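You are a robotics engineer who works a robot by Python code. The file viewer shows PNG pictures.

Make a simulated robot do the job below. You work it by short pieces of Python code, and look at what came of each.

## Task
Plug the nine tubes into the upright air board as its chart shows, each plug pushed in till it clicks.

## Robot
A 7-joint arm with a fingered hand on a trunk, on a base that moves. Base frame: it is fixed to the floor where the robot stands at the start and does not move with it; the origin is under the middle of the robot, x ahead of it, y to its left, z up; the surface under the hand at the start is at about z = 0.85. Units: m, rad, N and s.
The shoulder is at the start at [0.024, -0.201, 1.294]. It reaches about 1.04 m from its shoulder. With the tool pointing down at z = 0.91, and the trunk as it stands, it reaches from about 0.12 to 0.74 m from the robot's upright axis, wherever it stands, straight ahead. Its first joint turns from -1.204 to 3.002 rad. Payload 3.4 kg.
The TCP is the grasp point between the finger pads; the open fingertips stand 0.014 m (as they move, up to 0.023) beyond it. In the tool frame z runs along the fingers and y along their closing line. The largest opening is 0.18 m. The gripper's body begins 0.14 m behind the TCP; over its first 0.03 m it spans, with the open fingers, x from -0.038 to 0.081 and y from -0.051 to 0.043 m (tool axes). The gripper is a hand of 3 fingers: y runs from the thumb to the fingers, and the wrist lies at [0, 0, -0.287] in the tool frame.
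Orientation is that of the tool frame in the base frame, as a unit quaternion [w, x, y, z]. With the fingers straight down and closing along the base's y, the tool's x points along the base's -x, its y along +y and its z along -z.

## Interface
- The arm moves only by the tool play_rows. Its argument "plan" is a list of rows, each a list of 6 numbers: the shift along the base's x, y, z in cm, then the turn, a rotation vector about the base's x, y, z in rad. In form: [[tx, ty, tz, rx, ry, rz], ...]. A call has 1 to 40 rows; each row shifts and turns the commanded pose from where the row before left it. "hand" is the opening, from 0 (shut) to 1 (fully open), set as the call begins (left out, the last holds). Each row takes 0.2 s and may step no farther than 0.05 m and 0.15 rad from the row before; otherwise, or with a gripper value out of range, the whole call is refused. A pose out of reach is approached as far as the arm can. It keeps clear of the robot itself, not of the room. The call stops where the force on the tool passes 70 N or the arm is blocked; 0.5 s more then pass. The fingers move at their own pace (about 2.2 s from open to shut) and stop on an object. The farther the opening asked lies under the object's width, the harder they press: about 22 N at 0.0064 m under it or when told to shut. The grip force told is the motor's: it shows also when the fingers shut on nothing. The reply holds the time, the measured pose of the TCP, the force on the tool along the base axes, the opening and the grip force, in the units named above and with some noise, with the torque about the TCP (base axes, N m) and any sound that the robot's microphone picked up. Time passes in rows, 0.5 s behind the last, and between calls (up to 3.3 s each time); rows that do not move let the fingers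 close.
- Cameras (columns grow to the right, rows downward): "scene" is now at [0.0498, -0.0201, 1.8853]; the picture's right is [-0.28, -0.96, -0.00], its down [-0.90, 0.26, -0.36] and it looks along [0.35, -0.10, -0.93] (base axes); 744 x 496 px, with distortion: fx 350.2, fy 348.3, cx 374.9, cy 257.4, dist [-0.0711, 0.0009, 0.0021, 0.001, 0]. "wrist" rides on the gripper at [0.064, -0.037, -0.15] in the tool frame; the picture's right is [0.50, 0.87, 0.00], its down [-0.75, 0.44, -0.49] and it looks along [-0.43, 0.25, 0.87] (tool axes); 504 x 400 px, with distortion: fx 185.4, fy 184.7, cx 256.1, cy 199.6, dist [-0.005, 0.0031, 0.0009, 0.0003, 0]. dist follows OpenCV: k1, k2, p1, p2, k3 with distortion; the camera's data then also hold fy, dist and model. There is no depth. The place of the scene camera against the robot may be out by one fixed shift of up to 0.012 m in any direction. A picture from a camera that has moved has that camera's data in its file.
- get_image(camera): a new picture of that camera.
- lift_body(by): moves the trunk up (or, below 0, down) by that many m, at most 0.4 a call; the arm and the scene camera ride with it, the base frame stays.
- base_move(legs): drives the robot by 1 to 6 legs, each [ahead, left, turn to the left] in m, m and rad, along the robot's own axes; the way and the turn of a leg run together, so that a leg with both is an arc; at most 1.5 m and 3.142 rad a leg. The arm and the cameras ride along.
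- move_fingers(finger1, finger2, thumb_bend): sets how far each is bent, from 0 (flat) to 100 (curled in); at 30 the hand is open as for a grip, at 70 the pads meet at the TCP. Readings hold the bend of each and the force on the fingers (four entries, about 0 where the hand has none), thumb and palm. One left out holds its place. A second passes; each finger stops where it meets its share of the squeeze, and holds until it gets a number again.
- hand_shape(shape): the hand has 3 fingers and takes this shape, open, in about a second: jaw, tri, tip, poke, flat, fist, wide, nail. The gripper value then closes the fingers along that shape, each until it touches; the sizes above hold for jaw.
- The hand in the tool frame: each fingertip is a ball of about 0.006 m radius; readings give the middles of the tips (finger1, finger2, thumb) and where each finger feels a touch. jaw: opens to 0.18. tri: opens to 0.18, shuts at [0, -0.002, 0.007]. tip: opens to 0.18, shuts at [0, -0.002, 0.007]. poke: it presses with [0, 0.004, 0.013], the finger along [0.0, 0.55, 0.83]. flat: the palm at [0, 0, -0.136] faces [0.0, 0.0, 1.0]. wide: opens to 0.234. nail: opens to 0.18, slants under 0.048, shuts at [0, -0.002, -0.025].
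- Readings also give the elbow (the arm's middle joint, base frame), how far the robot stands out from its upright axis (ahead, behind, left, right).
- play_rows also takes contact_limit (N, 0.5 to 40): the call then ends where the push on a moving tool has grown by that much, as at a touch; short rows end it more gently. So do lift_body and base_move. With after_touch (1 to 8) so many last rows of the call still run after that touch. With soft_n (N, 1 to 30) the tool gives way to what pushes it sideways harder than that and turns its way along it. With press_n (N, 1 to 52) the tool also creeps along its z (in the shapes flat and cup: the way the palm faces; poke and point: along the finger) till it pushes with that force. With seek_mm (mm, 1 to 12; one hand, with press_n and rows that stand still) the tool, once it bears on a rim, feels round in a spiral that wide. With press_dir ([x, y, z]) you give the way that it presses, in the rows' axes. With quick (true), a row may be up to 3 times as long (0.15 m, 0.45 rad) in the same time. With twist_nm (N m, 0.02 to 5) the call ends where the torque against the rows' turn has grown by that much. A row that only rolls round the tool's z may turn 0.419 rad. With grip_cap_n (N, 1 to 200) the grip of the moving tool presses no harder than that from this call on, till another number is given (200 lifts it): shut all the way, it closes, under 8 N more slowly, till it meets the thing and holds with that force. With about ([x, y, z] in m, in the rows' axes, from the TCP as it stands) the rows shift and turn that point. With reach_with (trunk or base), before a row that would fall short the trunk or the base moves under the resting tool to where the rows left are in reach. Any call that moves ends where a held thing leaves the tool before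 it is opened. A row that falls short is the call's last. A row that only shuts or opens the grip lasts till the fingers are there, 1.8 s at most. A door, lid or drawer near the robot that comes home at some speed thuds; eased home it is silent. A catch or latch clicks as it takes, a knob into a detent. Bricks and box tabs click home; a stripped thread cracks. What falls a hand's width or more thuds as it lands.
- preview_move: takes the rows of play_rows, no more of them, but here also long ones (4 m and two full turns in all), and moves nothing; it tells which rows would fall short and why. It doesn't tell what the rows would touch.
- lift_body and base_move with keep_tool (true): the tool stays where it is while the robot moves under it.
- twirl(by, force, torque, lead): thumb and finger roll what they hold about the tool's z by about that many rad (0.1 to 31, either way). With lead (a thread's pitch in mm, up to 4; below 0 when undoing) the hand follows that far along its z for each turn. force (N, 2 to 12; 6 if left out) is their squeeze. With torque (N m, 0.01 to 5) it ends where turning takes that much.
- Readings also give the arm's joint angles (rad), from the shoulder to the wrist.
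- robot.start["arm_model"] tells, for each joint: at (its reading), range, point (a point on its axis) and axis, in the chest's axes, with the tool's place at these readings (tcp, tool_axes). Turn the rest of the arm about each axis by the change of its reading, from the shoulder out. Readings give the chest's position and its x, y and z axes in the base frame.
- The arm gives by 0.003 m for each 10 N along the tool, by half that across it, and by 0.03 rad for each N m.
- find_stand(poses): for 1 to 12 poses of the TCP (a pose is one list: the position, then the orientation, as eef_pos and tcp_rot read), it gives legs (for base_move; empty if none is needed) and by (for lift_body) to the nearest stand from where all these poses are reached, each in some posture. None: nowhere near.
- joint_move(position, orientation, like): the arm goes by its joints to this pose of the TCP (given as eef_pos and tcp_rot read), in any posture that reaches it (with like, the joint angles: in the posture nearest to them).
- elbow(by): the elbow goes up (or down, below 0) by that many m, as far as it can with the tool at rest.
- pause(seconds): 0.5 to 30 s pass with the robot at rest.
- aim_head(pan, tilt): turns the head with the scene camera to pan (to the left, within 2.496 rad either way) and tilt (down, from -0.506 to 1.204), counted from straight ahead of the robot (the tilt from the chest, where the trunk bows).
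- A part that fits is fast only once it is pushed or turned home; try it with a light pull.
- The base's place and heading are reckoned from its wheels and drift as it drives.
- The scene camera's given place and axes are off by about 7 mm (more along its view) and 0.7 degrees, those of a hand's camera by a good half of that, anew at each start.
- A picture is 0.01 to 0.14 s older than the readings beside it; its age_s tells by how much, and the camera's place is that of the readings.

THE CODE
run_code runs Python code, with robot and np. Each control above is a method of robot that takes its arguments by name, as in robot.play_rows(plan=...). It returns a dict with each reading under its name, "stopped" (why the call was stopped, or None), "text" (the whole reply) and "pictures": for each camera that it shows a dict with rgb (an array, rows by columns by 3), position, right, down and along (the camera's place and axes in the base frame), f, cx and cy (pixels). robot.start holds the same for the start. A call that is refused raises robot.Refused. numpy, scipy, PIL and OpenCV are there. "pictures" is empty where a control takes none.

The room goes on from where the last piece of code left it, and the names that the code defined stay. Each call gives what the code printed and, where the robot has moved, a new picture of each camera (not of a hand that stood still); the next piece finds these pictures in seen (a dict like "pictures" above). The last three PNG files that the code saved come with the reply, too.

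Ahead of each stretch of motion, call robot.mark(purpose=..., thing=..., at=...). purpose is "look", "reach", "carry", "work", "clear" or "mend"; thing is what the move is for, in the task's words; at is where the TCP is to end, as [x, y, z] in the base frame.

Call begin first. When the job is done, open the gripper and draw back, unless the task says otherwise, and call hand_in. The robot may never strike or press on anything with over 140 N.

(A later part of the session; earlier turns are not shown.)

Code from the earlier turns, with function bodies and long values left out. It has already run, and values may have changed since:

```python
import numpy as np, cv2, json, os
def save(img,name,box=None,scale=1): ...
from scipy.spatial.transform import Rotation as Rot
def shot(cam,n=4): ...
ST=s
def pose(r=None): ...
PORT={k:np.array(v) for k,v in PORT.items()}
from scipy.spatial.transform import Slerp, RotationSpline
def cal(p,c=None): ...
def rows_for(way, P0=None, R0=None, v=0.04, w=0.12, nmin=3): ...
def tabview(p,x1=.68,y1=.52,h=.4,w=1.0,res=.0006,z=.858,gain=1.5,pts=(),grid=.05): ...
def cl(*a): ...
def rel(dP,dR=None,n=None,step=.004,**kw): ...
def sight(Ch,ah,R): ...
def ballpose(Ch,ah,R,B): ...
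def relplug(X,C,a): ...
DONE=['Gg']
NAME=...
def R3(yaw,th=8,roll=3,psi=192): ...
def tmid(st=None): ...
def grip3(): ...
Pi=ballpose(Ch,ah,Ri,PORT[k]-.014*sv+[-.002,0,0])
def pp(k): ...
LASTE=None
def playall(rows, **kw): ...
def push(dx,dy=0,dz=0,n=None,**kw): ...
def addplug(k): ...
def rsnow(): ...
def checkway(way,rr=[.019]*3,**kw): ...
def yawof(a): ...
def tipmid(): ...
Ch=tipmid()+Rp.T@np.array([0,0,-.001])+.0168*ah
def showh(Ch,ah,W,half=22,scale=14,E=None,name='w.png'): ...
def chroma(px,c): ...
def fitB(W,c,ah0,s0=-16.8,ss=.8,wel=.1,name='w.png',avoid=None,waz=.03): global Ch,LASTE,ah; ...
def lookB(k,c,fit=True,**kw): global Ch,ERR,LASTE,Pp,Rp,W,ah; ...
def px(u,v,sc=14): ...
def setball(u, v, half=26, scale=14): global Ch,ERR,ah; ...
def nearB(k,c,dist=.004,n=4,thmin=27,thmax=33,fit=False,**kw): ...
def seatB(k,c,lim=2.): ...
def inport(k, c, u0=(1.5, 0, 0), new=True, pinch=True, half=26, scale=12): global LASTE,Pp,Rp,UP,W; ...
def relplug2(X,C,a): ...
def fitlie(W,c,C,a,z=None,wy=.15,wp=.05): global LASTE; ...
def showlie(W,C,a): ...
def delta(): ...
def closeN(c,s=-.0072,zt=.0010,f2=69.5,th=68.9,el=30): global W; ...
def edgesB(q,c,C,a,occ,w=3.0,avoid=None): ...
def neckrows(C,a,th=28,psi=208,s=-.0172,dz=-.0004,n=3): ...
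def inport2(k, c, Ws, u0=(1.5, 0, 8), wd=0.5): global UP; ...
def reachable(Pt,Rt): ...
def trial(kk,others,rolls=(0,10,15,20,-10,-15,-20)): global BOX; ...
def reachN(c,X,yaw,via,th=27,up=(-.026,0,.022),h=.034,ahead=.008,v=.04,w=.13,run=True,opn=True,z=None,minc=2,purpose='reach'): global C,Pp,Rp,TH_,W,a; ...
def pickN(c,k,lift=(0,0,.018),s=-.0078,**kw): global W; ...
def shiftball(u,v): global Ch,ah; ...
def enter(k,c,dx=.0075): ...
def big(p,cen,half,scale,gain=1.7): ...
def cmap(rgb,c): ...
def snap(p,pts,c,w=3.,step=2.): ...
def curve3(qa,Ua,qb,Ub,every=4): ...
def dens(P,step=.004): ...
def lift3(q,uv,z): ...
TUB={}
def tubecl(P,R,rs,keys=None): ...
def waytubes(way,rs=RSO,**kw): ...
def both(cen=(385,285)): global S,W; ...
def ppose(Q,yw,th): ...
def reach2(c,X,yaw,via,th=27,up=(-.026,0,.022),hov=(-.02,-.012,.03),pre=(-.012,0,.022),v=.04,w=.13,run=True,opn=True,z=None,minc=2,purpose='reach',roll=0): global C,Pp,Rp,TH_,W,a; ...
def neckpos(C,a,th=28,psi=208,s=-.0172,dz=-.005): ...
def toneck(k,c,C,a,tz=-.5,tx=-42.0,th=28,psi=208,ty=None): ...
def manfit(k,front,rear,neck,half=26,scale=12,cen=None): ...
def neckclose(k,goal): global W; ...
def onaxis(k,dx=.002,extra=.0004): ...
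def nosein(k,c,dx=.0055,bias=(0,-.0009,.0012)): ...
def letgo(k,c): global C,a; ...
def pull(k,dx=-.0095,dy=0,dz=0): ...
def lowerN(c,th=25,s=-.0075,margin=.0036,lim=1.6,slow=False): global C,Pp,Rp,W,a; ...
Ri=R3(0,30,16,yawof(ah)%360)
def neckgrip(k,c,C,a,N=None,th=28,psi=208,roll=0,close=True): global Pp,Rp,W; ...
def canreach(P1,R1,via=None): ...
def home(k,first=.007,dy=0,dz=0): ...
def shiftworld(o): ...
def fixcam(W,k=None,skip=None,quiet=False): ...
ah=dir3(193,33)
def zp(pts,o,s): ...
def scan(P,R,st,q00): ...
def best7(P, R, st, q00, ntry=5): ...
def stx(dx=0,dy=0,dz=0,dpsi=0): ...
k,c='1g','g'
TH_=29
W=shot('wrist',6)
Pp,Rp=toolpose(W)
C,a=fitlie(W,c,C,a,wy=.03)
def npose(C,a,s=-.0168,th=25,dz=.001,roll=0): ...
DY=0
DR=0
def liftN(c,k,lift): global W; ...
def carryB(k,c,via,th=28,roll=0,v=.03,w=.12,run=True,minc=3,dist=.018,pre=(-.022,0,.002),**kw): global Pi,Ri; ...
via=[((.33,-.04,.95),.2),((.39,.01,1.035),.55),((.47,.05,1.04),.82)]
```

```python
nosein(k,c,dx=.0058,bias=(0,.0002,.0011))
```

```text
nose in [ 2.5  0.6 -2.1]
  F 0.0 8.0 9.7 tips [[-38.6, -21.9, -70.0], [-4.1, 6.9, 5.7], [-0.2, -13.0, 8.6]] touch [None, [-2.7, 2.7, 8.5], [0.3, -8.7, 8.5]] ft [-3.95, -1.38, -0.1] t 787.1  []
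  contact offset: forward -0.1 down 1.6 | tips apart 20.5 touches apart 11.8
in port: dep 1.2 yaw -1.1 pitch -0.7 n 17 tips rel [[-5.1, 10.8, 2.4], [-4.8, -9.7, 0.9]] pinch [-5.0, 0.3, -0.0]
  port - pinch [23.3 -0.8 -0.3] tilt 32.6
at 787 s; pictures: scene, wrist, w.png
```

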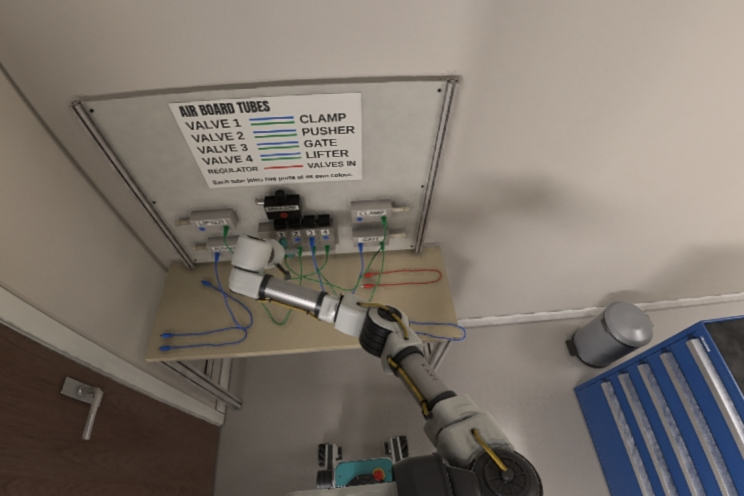

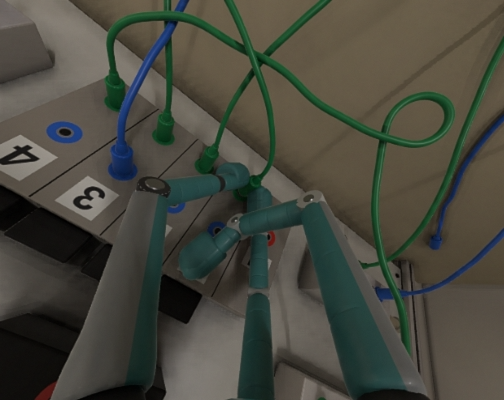

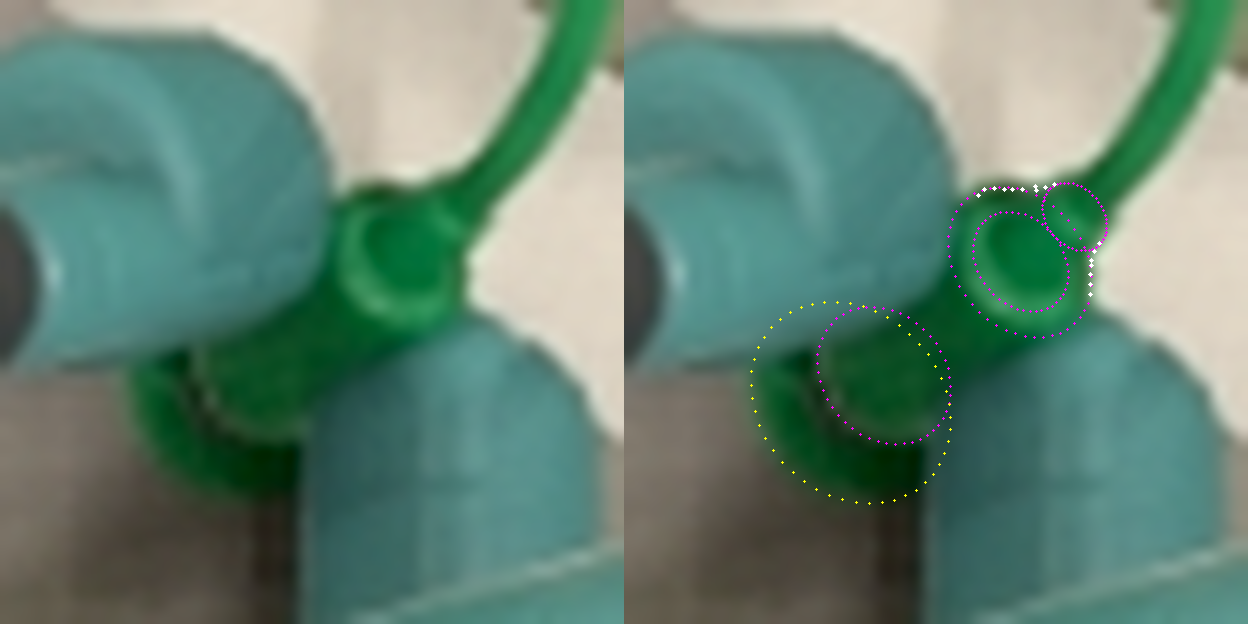

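```python
push(.0025,-.0003,0);r=inport(k,c,(1.8,0,0),wd=.3);pp(k)
```

```text
F 0.0 8.1 9.8 tips [[-38.6, -21.9, -70.0], [-2.4, 6.4, 5.6], [-0.2, -13.0, 8.6]] touch [None, [-0.3, 2.8, 8.3], [-0.6, -8.6, 8.0]] ft [-5.38, -1.4, -0.55] t 788.0  []
in port: dep 2.1 yaw 0.5 pitch -1.6 n 17 tips rel [[-4.5, 10.2, 1.9], [-3.4, -9.5, 1.1]] pinch [-4.1, 0.6, 0.1]
  port - pinch [21.5 -0.4 -0.8] tilt 32.4
at 788 s; pictures: scene, wrist, w.png
```

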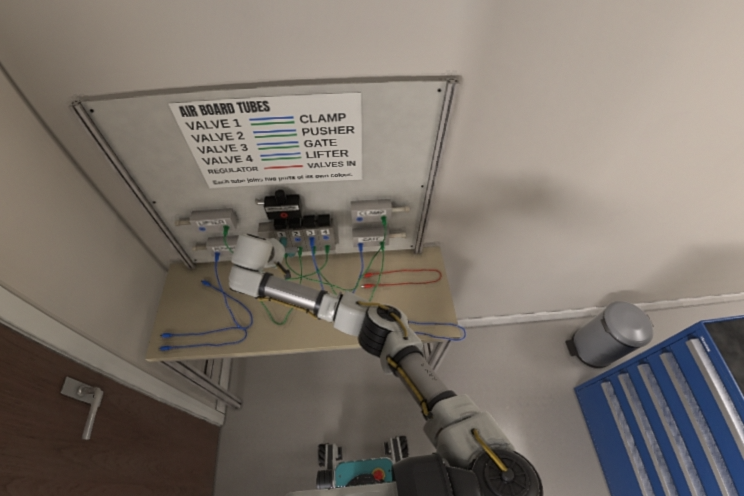

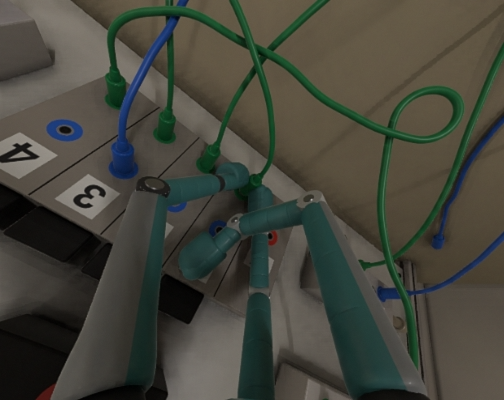

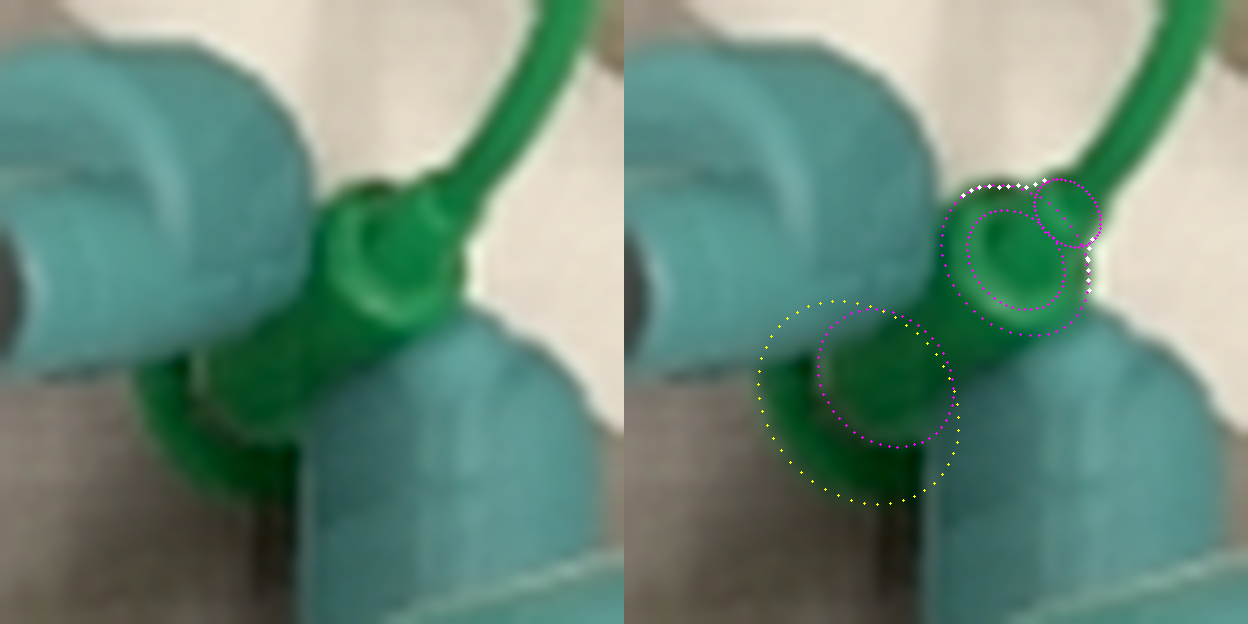

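```python
push(.0008,-.0018,-.0036,n=3);r=inport(k,c,(2.1,4,4),wd=.3);pp(k)
```

```text
F 0.0 8.6 9.4 tips [[-38.6, -21.9, -70.0], [-2.4, 6.4, 5.6], [-0.2, -13.0, 8.6]] touch [None, [-1.7, 2.3, 8.5], [-0.3, -9.3, 8.3]] ft [-4.99, -0.86, 1.21] t 789.1  []
in port: dep 2.1 yaw 4.5 pitch 4.4 n 23 tips rel [[-3.5, 10.1, 1.6], [-3.8, -9.6, 0.8]] pinch [-3.3, -0.1, -0.1]
  port - pinch [20.5  1.9  1.8] tilt 32.5
at 789 s; pictures: scene, wrist, w.png
```

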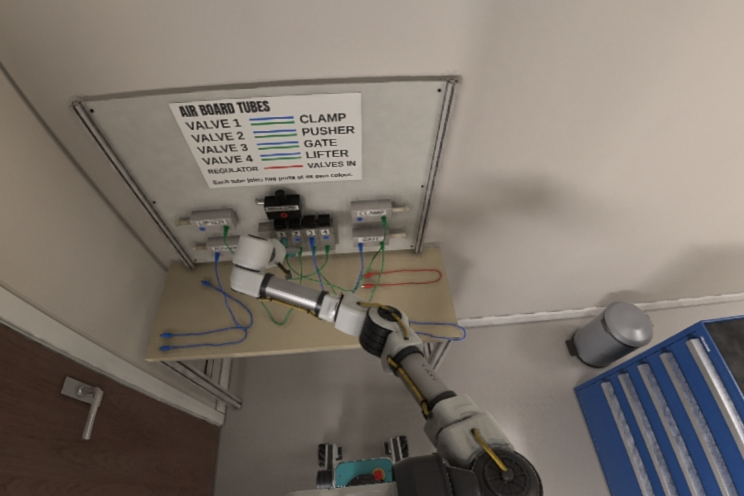

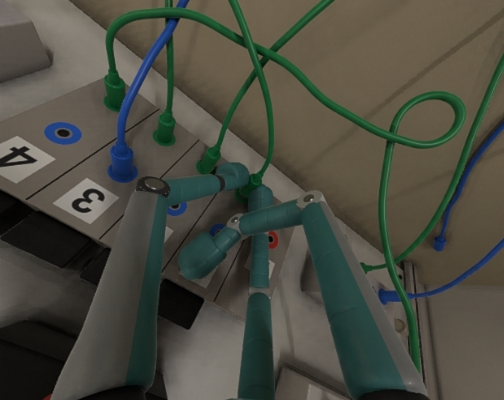

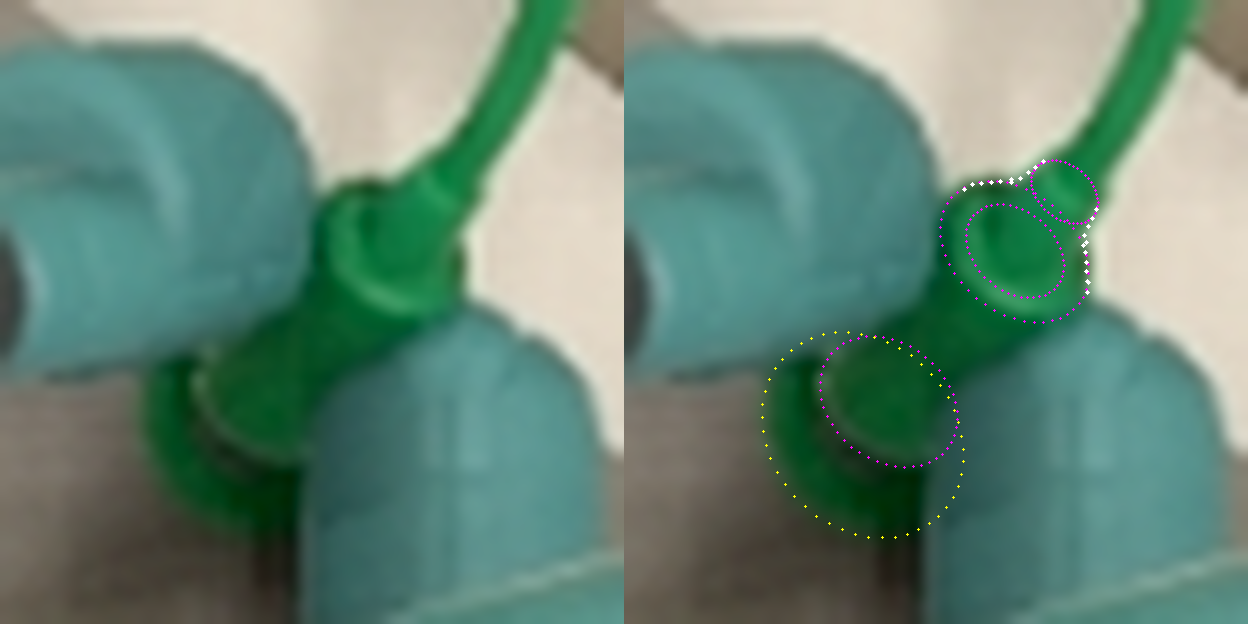

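```python
letgo(k,c);neckgrip(k,c,C,a,close=None)
```

```text
F 0.0 0.0 0.0 tips [[-38.6, -21.9, -70.0], [-14.2, 8.6, 7.4], [-0.3, -16.2, 7.6]] touch [None, None, None] ft [-0.97, 0.0, 0.36] t 790.1  []
in port: dep 2.5 yaw 5.0 pitch 3.7 n 33 tips rel [[9.5, 12.4, 3.0], [-2.6, -13.1, 0.0]] 
tool-port [-23.9   1.6   2.5] neck [-41.7  -3.1   2.6]
  neck [-34.   -3.2  -2.3] goal [-34.1  -2.9  -4.6] move [-18.2  -2.2  -2.4] [-5.8  5.3 19.2] p2g 7.5 #45
    tips [[0.2, 13.3, 2.7], [-9.3, -13.4, 0.6]]
    tips [[-8.9, 14.1, 1.4], [-14.7, -13.7, 0.4]]
    tips [[-13.0, 14.4, 0.2], [-16.0, -13.9, -0.1]]
at 790 s; pictures: scene, wrist, w.png
```

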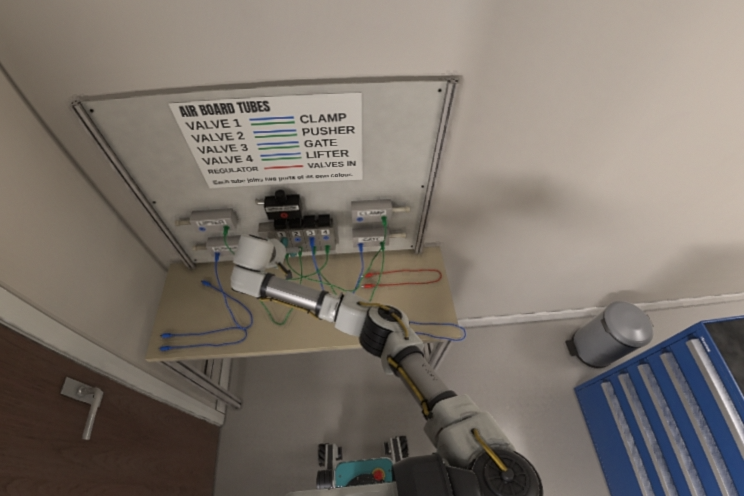

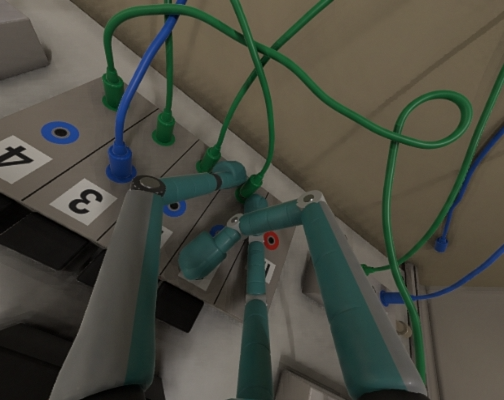

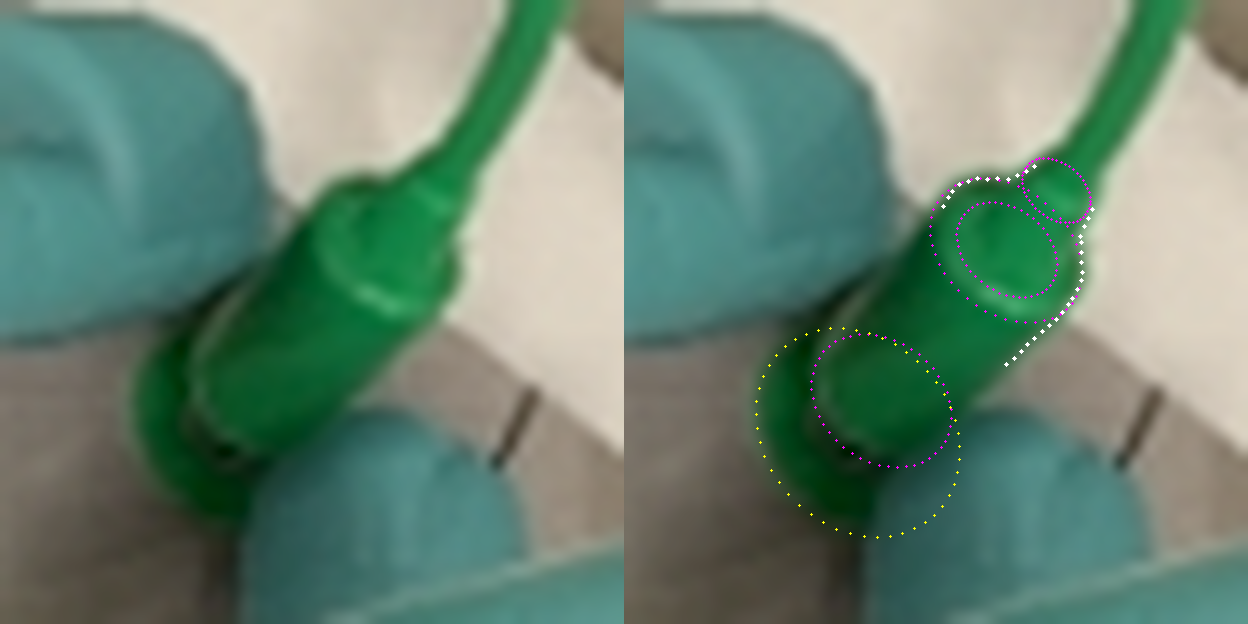

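```python
ok=neckgrip(k,c,C,a,N=(-34.1,-2.9,-4.1));print(ok)
if ok: v=onaxis(k)
```

```text
neck [-34.   -3.2  -2.3] goal [-34.1  -2.9  -4.1] move [-18.2  -2.2  -1.9] [-5.8  5.3 19.2] p2g 7.7 #45
    tips [[0.2, 13.3, 2.8], [-9.3, -13.4, 0.6]]
    tips [[-8.8, 14.1, 1.7], [-14.7, -13.7, 0.7]]
    tips [[-13.0, 14.4, 0.7], [-16.0, -13.9, 0.4]]
  F 0.0 0.1 0.1 tips [[-38.6, -21.9, -70.0], [-13.6, 8.2, 6.5], [-0.3, -16.2, 7.6]] touch [None, None, None] ft [-0.3, 0.8, 0.0] t 791.8  []
  off [ 0.5 -0.8 -1.6]
  shift
  F 0.1 7.2 6.6 tips [[-38.6, -21.9, -70.0], [-5.2, 5.6, 9.3], [0.1, -6.6, 8.2]] touch [None, [-5.4, 1.8, 7.9], [-1.9, -3.9, 8.2]] ft [0.53, 0.2, 0.36] t 793.7  []
  port - pinch [34.5  2.3  4.4] tilt 27.9
tool-port [-41.5  -3.1   0.9]
True
  F 0.0 7.7 7.7 tips [[-38.6, -21.9, -70.0], [-5.9, 5.8, 9.0], [-0.3, -6.2, 6.5]] touch [None, [-5.0, 1.9, 8.2], [-2.3, -2.7, 8.4]] ft [-2.52, -0.45, -0.37] t 794.8  []
  port - pinch [34.  -0.1  0.8] tilt 27.8
tool-port [-40.9  -1.3   5. ]
at 795 s; pictures: scene, wrist, w.png
```

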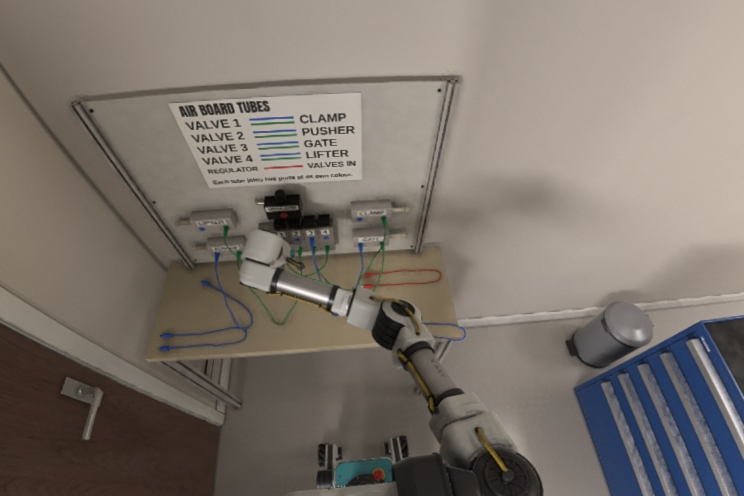

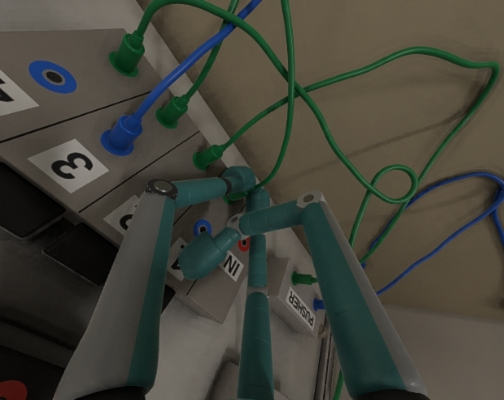

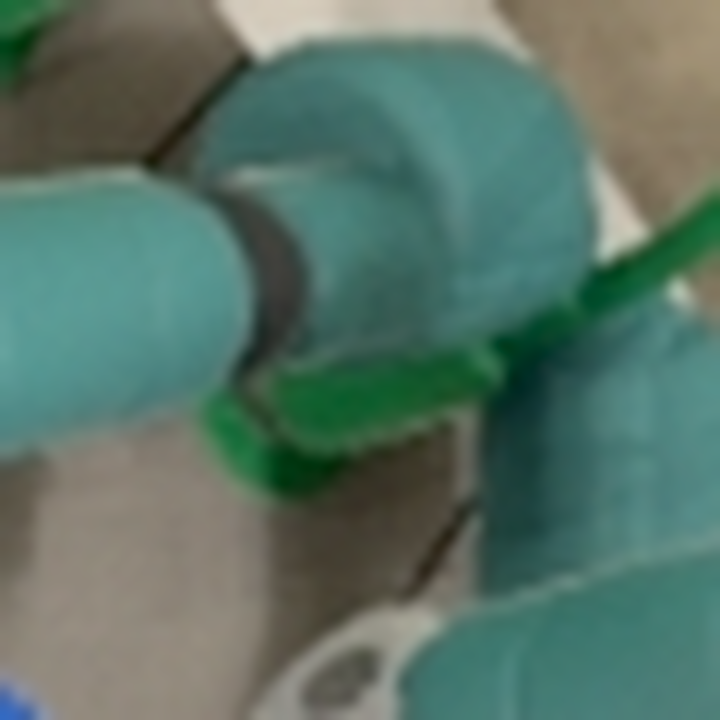

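```python
robot.mark(purpose='work',thing='press the plug home in '+NAME[k],at=(pose()[0]+[.01,0,0]).round(3).tolist())
h=home(k,.0072,.0003,.0005)
if h:
    pull(k,-.0090,-.0008,0)
    S=shot('scene',8);save(tabview(cal(S),x1=.60,y1=-.08,h=.36,w=.48,res=.00045),'t.png')
```

```text
F 0.0 7.8 9.0 tips [[-38.6, -21.9, -70.0], [-5.1, 2.3, 6.2], [0.1, -12.2, 9.4]] touch [None, [-6.4, -2.9, 10.8], [-2.0, -9.4, 9.1]] ft [-10.83, -0.22, -0.22] t 796.4  []
  port - pinch [26.9  2.4  0.8] tilt 27.6
tool-port [-37.4   1.1   5. ] False
   ['heard: snap']
  F 0.1 8.0 11.1 tips [[-38.6, -21.9, -70.0], [-5.1, 2.3, 6.2], [-0.1, -11.9, 7.7]] touch [None, [-6.9, -1.2, 10.4], [-3.2, -9.7, 8.8]] ft [-10.87, -0.75, -0.83] t 797.2  ['heard: snap']
  port - pinch [24.5  0.4  0.6] tilt 27.5
tool-port [-35.2   2.1   4.7] True
  F 0.1 0.9 0.6 tips [[-38.6, -21.9, -70.0], [-6.5, 6.0, 7.3], [0.4, -4.4, 5.8]] touch [None, [-5.5, 2.6, 9.3], [-4.0, -1.7, 10.4]] ft [1.99, -0.3, 0.33] t 798.8  []
[-0.1, 0.1, 0.3]
  port - pinch [33.1 -4.1  0.2] tilt 27.9
[-41.2   1.4   6.6]
at 800 s; pictures: scene, wrist, w.png, t.png
```

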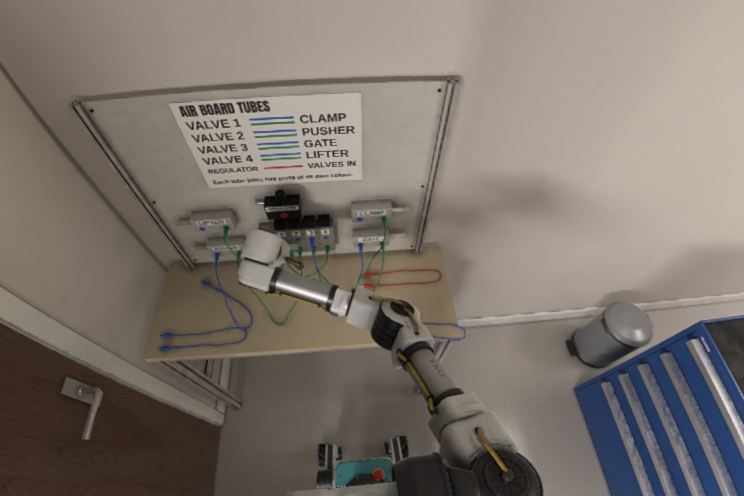

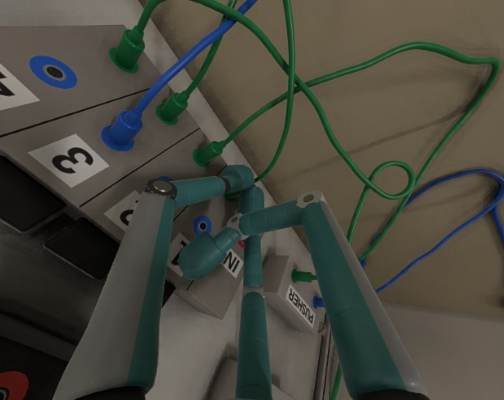

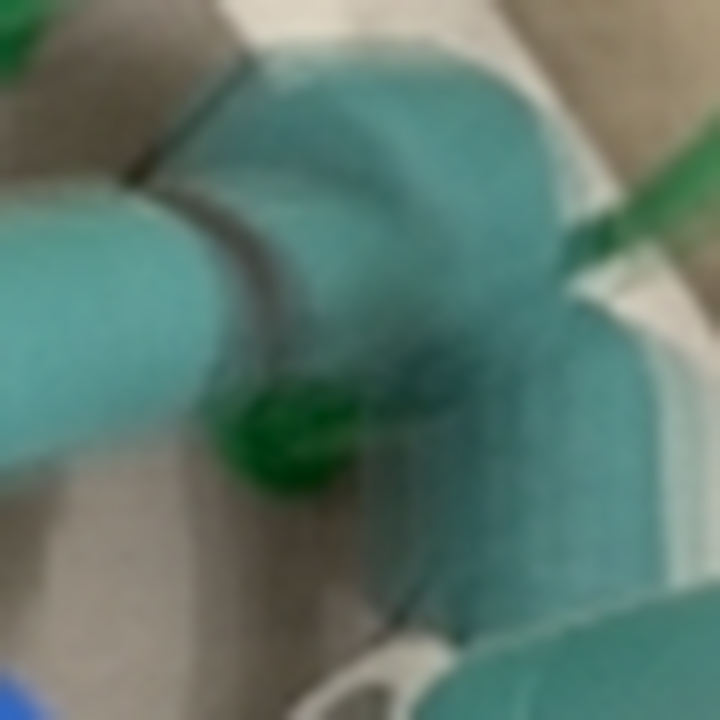

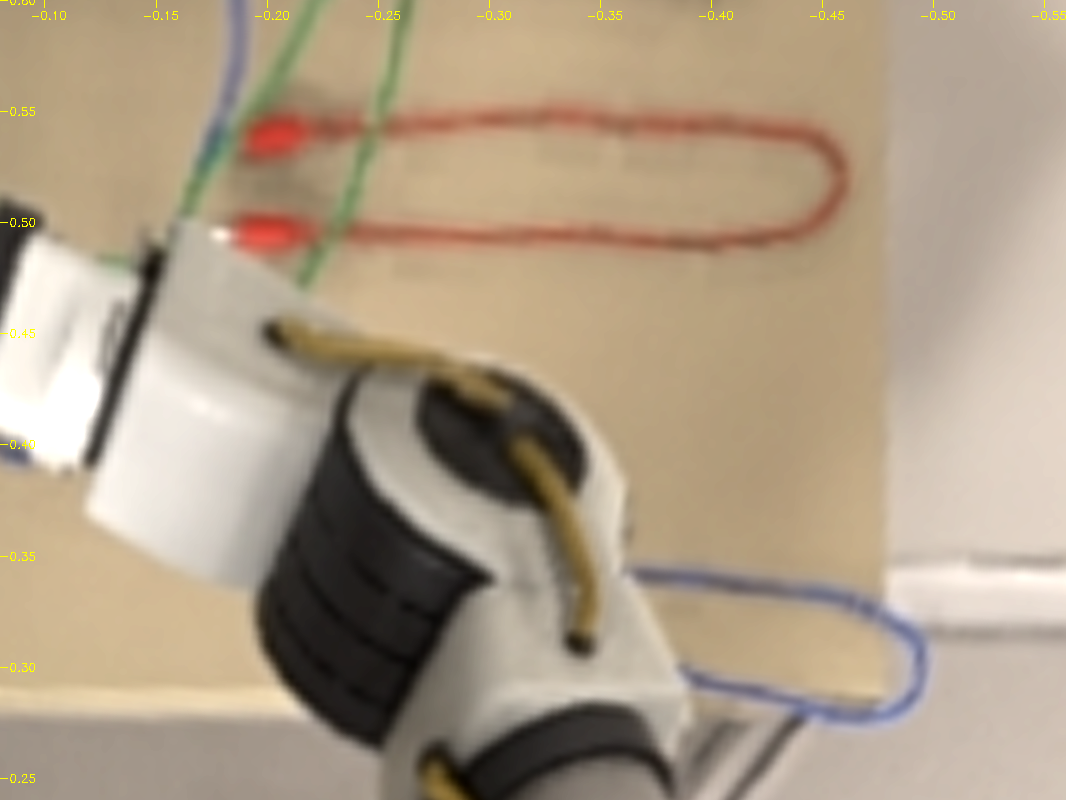

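```python
DONE.append(k);addplug(k)
TUB['RG']=dens(np.array([(.555,-.254,1.104),(.52,-.245,1.09),(.48,-.215,1.05),(.45,-.17,1.0),(.425,-.125,.965),(.42,-.09,.955),(.435,-.05,.962),(.46,0,.975),(.49,.035,.978),(.525,.056,.975),(.555,.061,.975)]))
k,c='Cb','b'
reach2(c,(.368,-.255),72,[((.47,.045,1.055),.1),((.385,-.08,1.075),.4),((.355,-.24,.99),.8)],th=29,hov=(-.02,-.012,.03),pre=(-.015,0,.03),up=(-.018,0,.024),v=.045)
```

```text
way: 16 rows, least clearance p2g 16.8 #43 at row 0 | every row is in reach
  tubes {'G2r': (23.7, 42, 0), 'RG': (12.9, 21, 0)}
  at hover tGg 98.4 #55 at pick tGg 101.7 #55 {}
  F 0.1 0.0 0.1 tips [[-38.6, -21.9, -70.0], [-15.3, 8.1, 6.7], [0.7, -19.8, 6.7]] touch [None, None, None] ft [0.13, 0.01, 0.09] t 800.5  []
  F 0.1 0.0 0.0 tips [[-38.6, -21.9, -70.0], [-15.3, 8.1, 6.7], [0.7, -19.8, 6.7]] touch [None, None, None] ft [-0.7, 0.7, 1.0] t 804.8  []
[0.812, 1.009, -1.051, 2.089, 1.312, -1.134, -2.365]
lying [ 365.7 -253.5   80.9] n 65 rms 0.21
at 805 s; pictures: scene, wrist, w.png
```

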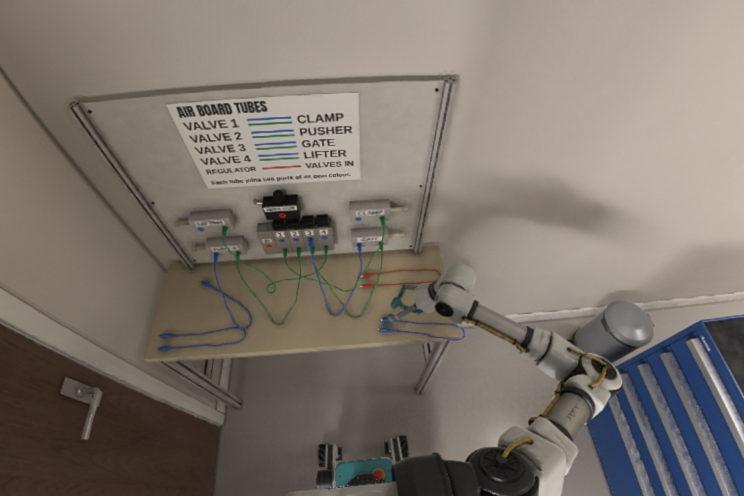

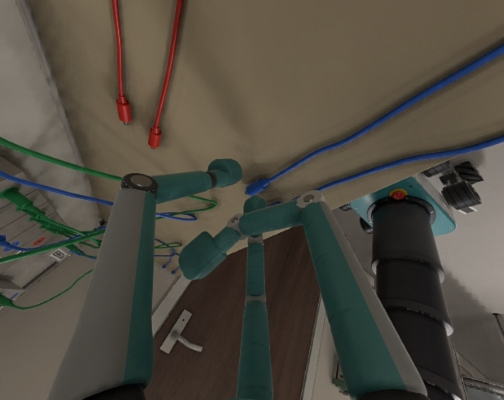

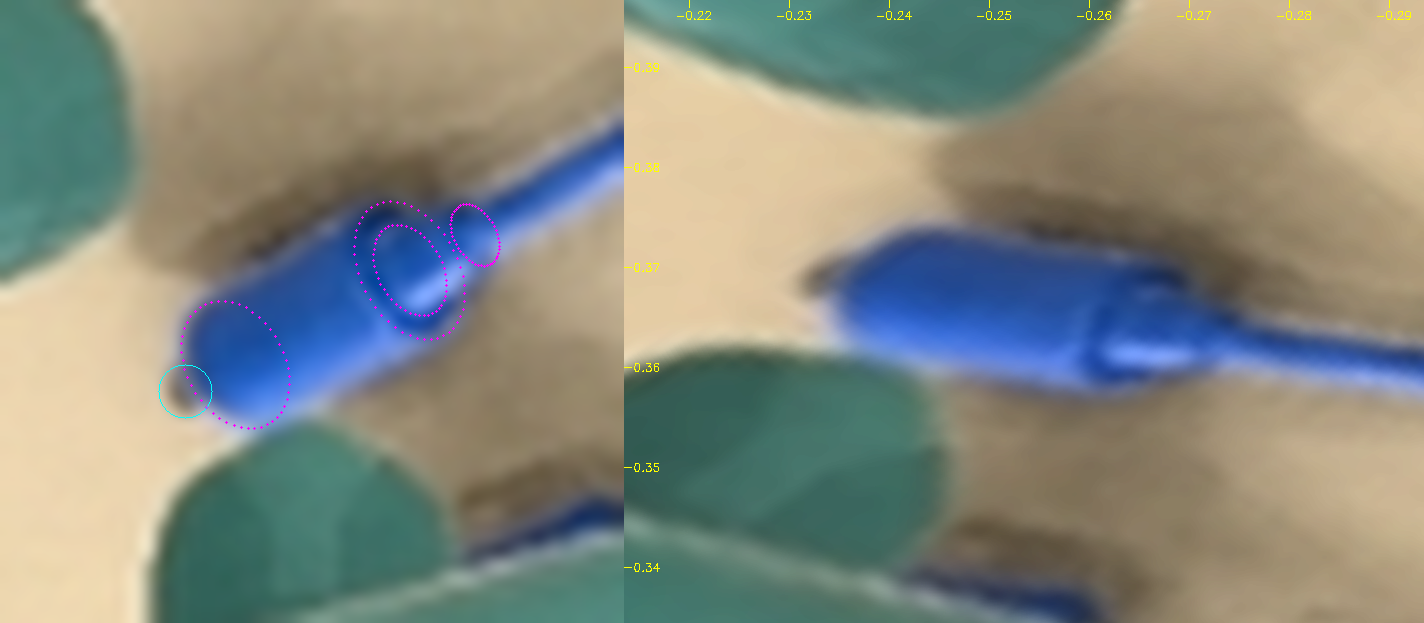

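```python
def pickM(c,k,lift=(0,0,.018),s=-.0072,off=0,dy=0,dr=2.0,th=29):
    global DY,DR,C,TH_
    DY,DR=dy,dr;TH_=th;C=C+off*np.cross([0,0,1],a)
    try:
        lowerN(c,th=th,s=s+.0006,margin=.0032)
        f=np.array(ST['fingertips']);e=relplug(Pp+f[1:]@Rp.T,C,a);z=((pose()[0]+f@pose()[1].T)[1:,2].min()-.8503)*1e3
        if not(z<9.6 and e[0,1]>9.5 and e[1,1]<-9.5 and len(LASTE)>15): print('CHECK before closing');return False
        closeN(c,s=s,el=th,zt=.0012)
    finally: DY=DR=0
    F=ST['finger forces'];sp=(tmid()-Ch)@ah*1e3 if tmid() is not None else 99
    if min(F[1],F[4])<6.5 or abs(F[1]-F[4])>2.5 or not -8.8<sp<-4: print('CHECK pinch',sp);return False
    liftN(c,k,lift);return True
pickM(c,k,lift=(.002,0,.018),off=-.0012)
```

```text
move [ -8.3  16.3 -25.1] [0.2 1.9 8.8] tGg 92.4 #55
  F 0.1 0.0 1.7 tips [[-38.6, -21.9, -70.0], [-15.3, 8.1, 6.7], [0.9, -19.5, 8.0]] touch [None, None, [4.0, -21.6, 14.5]] ft [0.6, -0.2, 2.0] t 808.7 stopped in row 10: the force on the tool changed by as much as was asked; the commanded pose now lies on the row's line, as far along as the tool got []
  tip heights (eef) [93.2 10.   6.9]
  touch z corr 1.3
lying [ 363.8 -251.7   80.2] n 62 rms 0.28
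  tips rel plug [[-6.9, 12.4, 3.9], [-7.6, -19.5, 0.9]] closed mid [-9.6, -2.7, 0.4]
  shift [-2.3  2.8  1.3]
  F 0.0 10.2 8.2 tips [[-38.6, -21.9, -70.0], [-8.6, 7.3, 7.8], [0.6, -12.3, 6.7]] touch [None, [-7.9, 3.2, 10.4], [-0.7, -7.7, 7.6]] ft [0.53, 0.41, 1.86] t 810.9  []
  tip heights (eef) [94.9  7.9  8.5]
[100.0, 68.0, 68.0]
inhand az 208.0 el 28.8 pinch at [-5.9  1.   0.3] ball [-23.6 -13.6  21.7] n 37 rms 0.28
  contact offset: forward 1.0 down 1.5 | tips apart 21.7 touches apart 13.4
  F 0.0 7.1 6.9 tips [[-38.6, -21.9, -70.0], [-8.9, 5.0, 7.5], [0.3, -13.4, 7.7]] touch [None, [-6.8, 2.3, 9.0], [-0.3, -8.7, 8.9]] ft [-0.7, -0.6, -0.4] t 812.3  []
inhand az 207.3 el 27.9 pinch at [-6.5  0.8  0.2] ball [-23.7 -14.6  21.5] n 41 rms 0.28
  contact offset: forward -0.4 down 1.7 | tips apart 20.6 touches apart 12.8
at 812 s; pictures: scene, wrist, w.png
```

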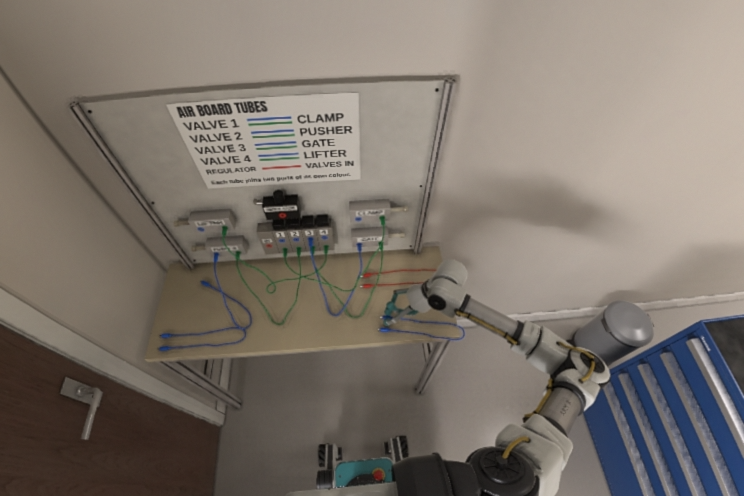

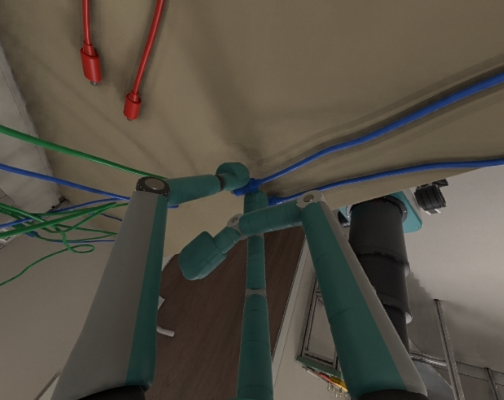

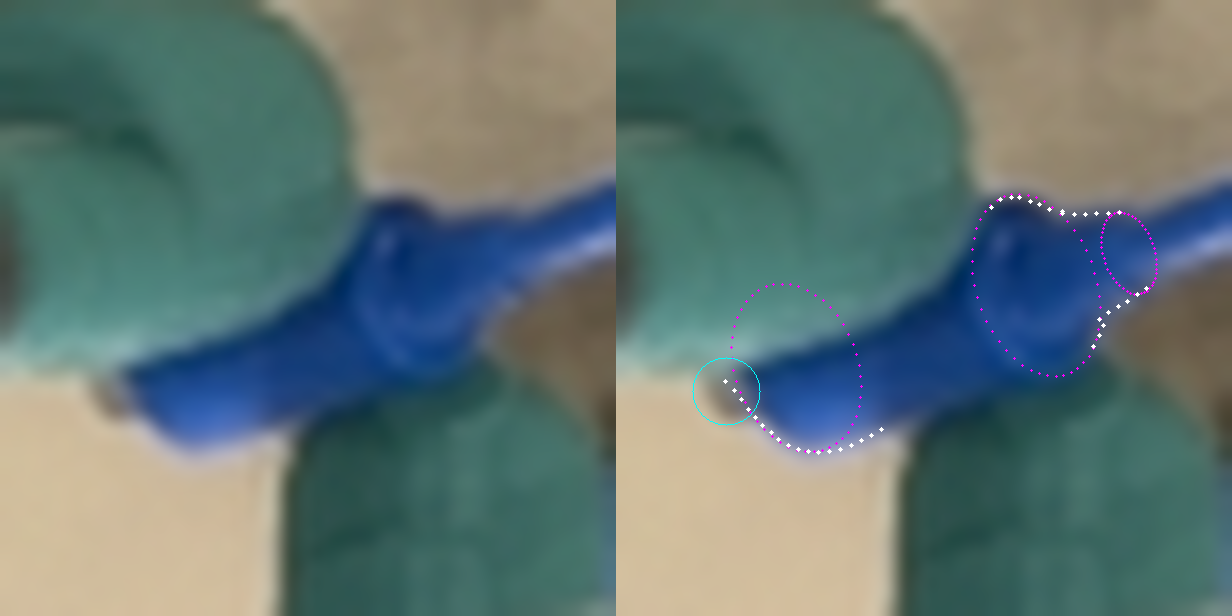

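```python
via=[((.372,-.25,.96),.2),((.405,-.215,1.075),.55),((.465,-.19,1.12),.82)]
carryB(k,c,via,th=27,roll=0,s0=-6.5,ss=.4,wel=.08,waz=.05,dist=.014,pre=(-.02,0,.004))
```

```text
way: 15 rows, least clearance C 32.5 #42 at row 14 | every row is in reach
  tubes {}
at hole C 18.5 #42 home C 8.5 #42 sight [ 0.72  0.29 -0.63] [ 0.54  -0.186  1.118]
  F 0.0 7.2 7.1 tips [[-38.6, -21.9, -70.0], [-8.8, 5.8, 7.6], [0.0, -11.9, 7.0]] touch [None, [-6.7, 3.6, 7.8], [-1.5, -8.4, 7.7]] ft [0.2, -0.3, -0.8] t 815.7  []
[1.335, 0.398, -1.126, 1.766, 0.934, -1.78, -0.901]
portfit n 30 r 9.39 rms 0.45
fixcam ['Cg', 'Gb', 'Gg', 'Cb'] [-0.59  1.16  0.52  0.04 -0.01  0.1 ] res px 0.18
inhand az 204.4 el 30.0 pinch at [-5.9  1.1  0.4] ball [-23.8 -12.5  20.9] n 25 rms 0.24
ball-port [-14.3  -1.4   6.1] plug yaw 2.7 pitch -3.1
at 816 s; pictures: scene, wrist, w.png
```

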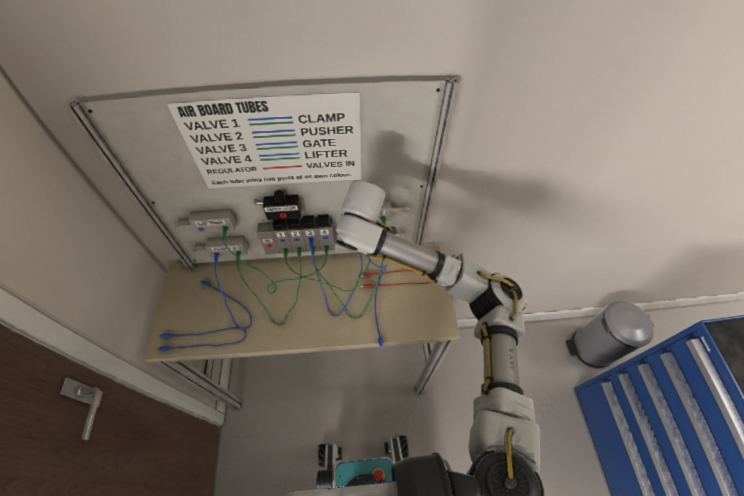

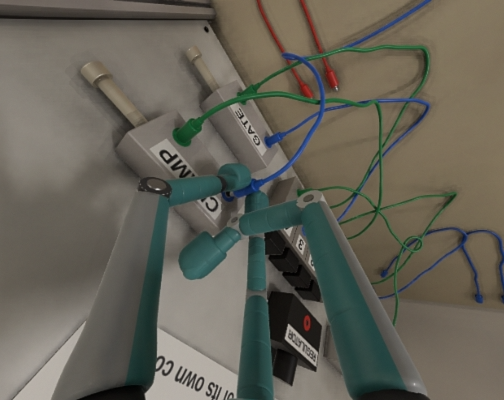

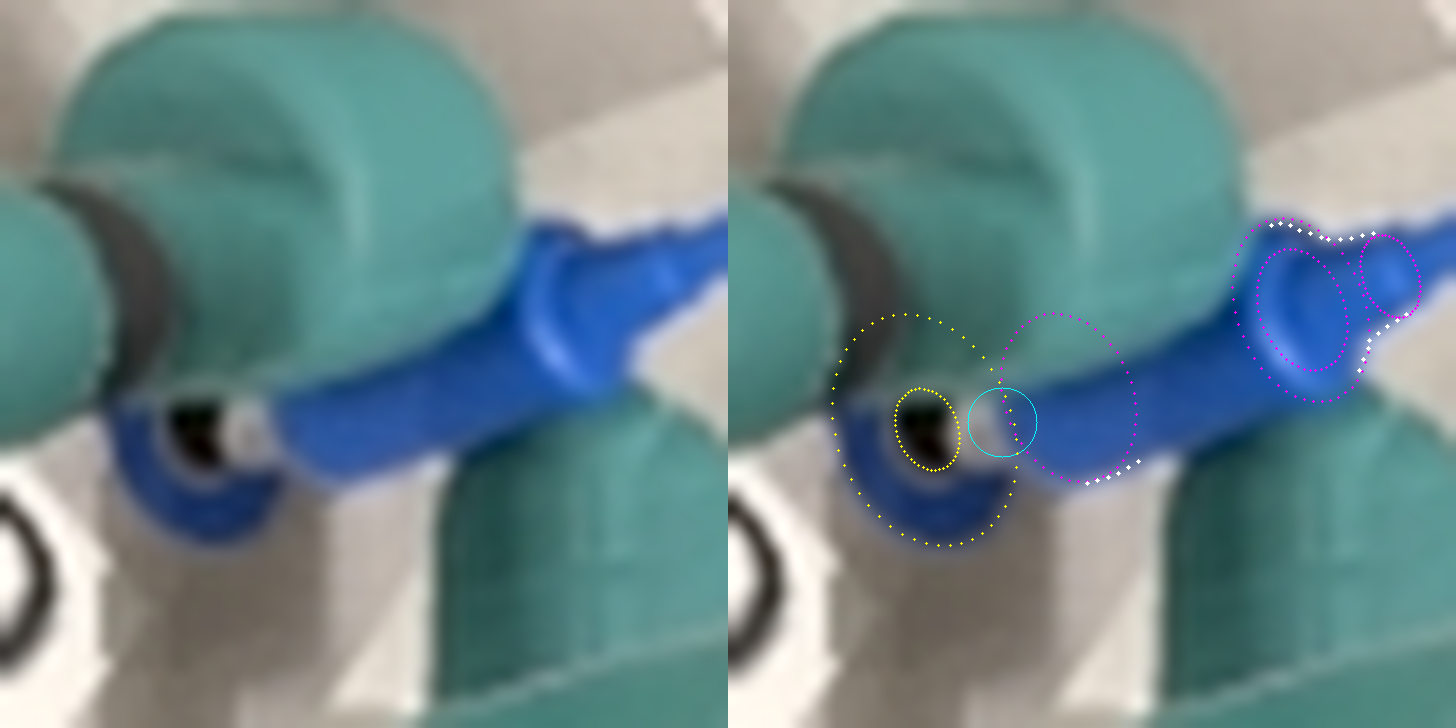

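```python
setball(258,431);nearB(k,c,thmin=27,thmax=33,n=3);pp(k)
```

```text
setball: shift [-1.1 -0.8 -0.4] ball-port [-13.3  -1.6   7.1] yaw 2.1 pitch -0.9
move [ 8.7  1.7 -5.1] tilt 27.8 clear 5 mm in C 15.1 #21
  F 0.0 7.1 7.0 tips [[-38.6, -21.9, -70.0], [-8.8, 5.8, 7.6], [0.0, -11.9, 7.0]] touch [None, [-7.3, 3.0, 7.9], [-1.1, -7.7, 8.0]] ft [0.6, 0.4, -0.4] t 816.9  []
portfit n 35 r 9.32 rms 0.32
fixcam ['Cg', 'Gb', 'Cb'] [ 0.01  1.54  0.77  0.1  -0.05  0.1 ] res px 0.07
ball-port [-4.9 -2.   2.3] plug yaw 0.1 pitch 0.1
  port - pinch [31.4  1.  -2.5] tilt 28.0
at 817 s; pictures: scene, wrist, w.png
```

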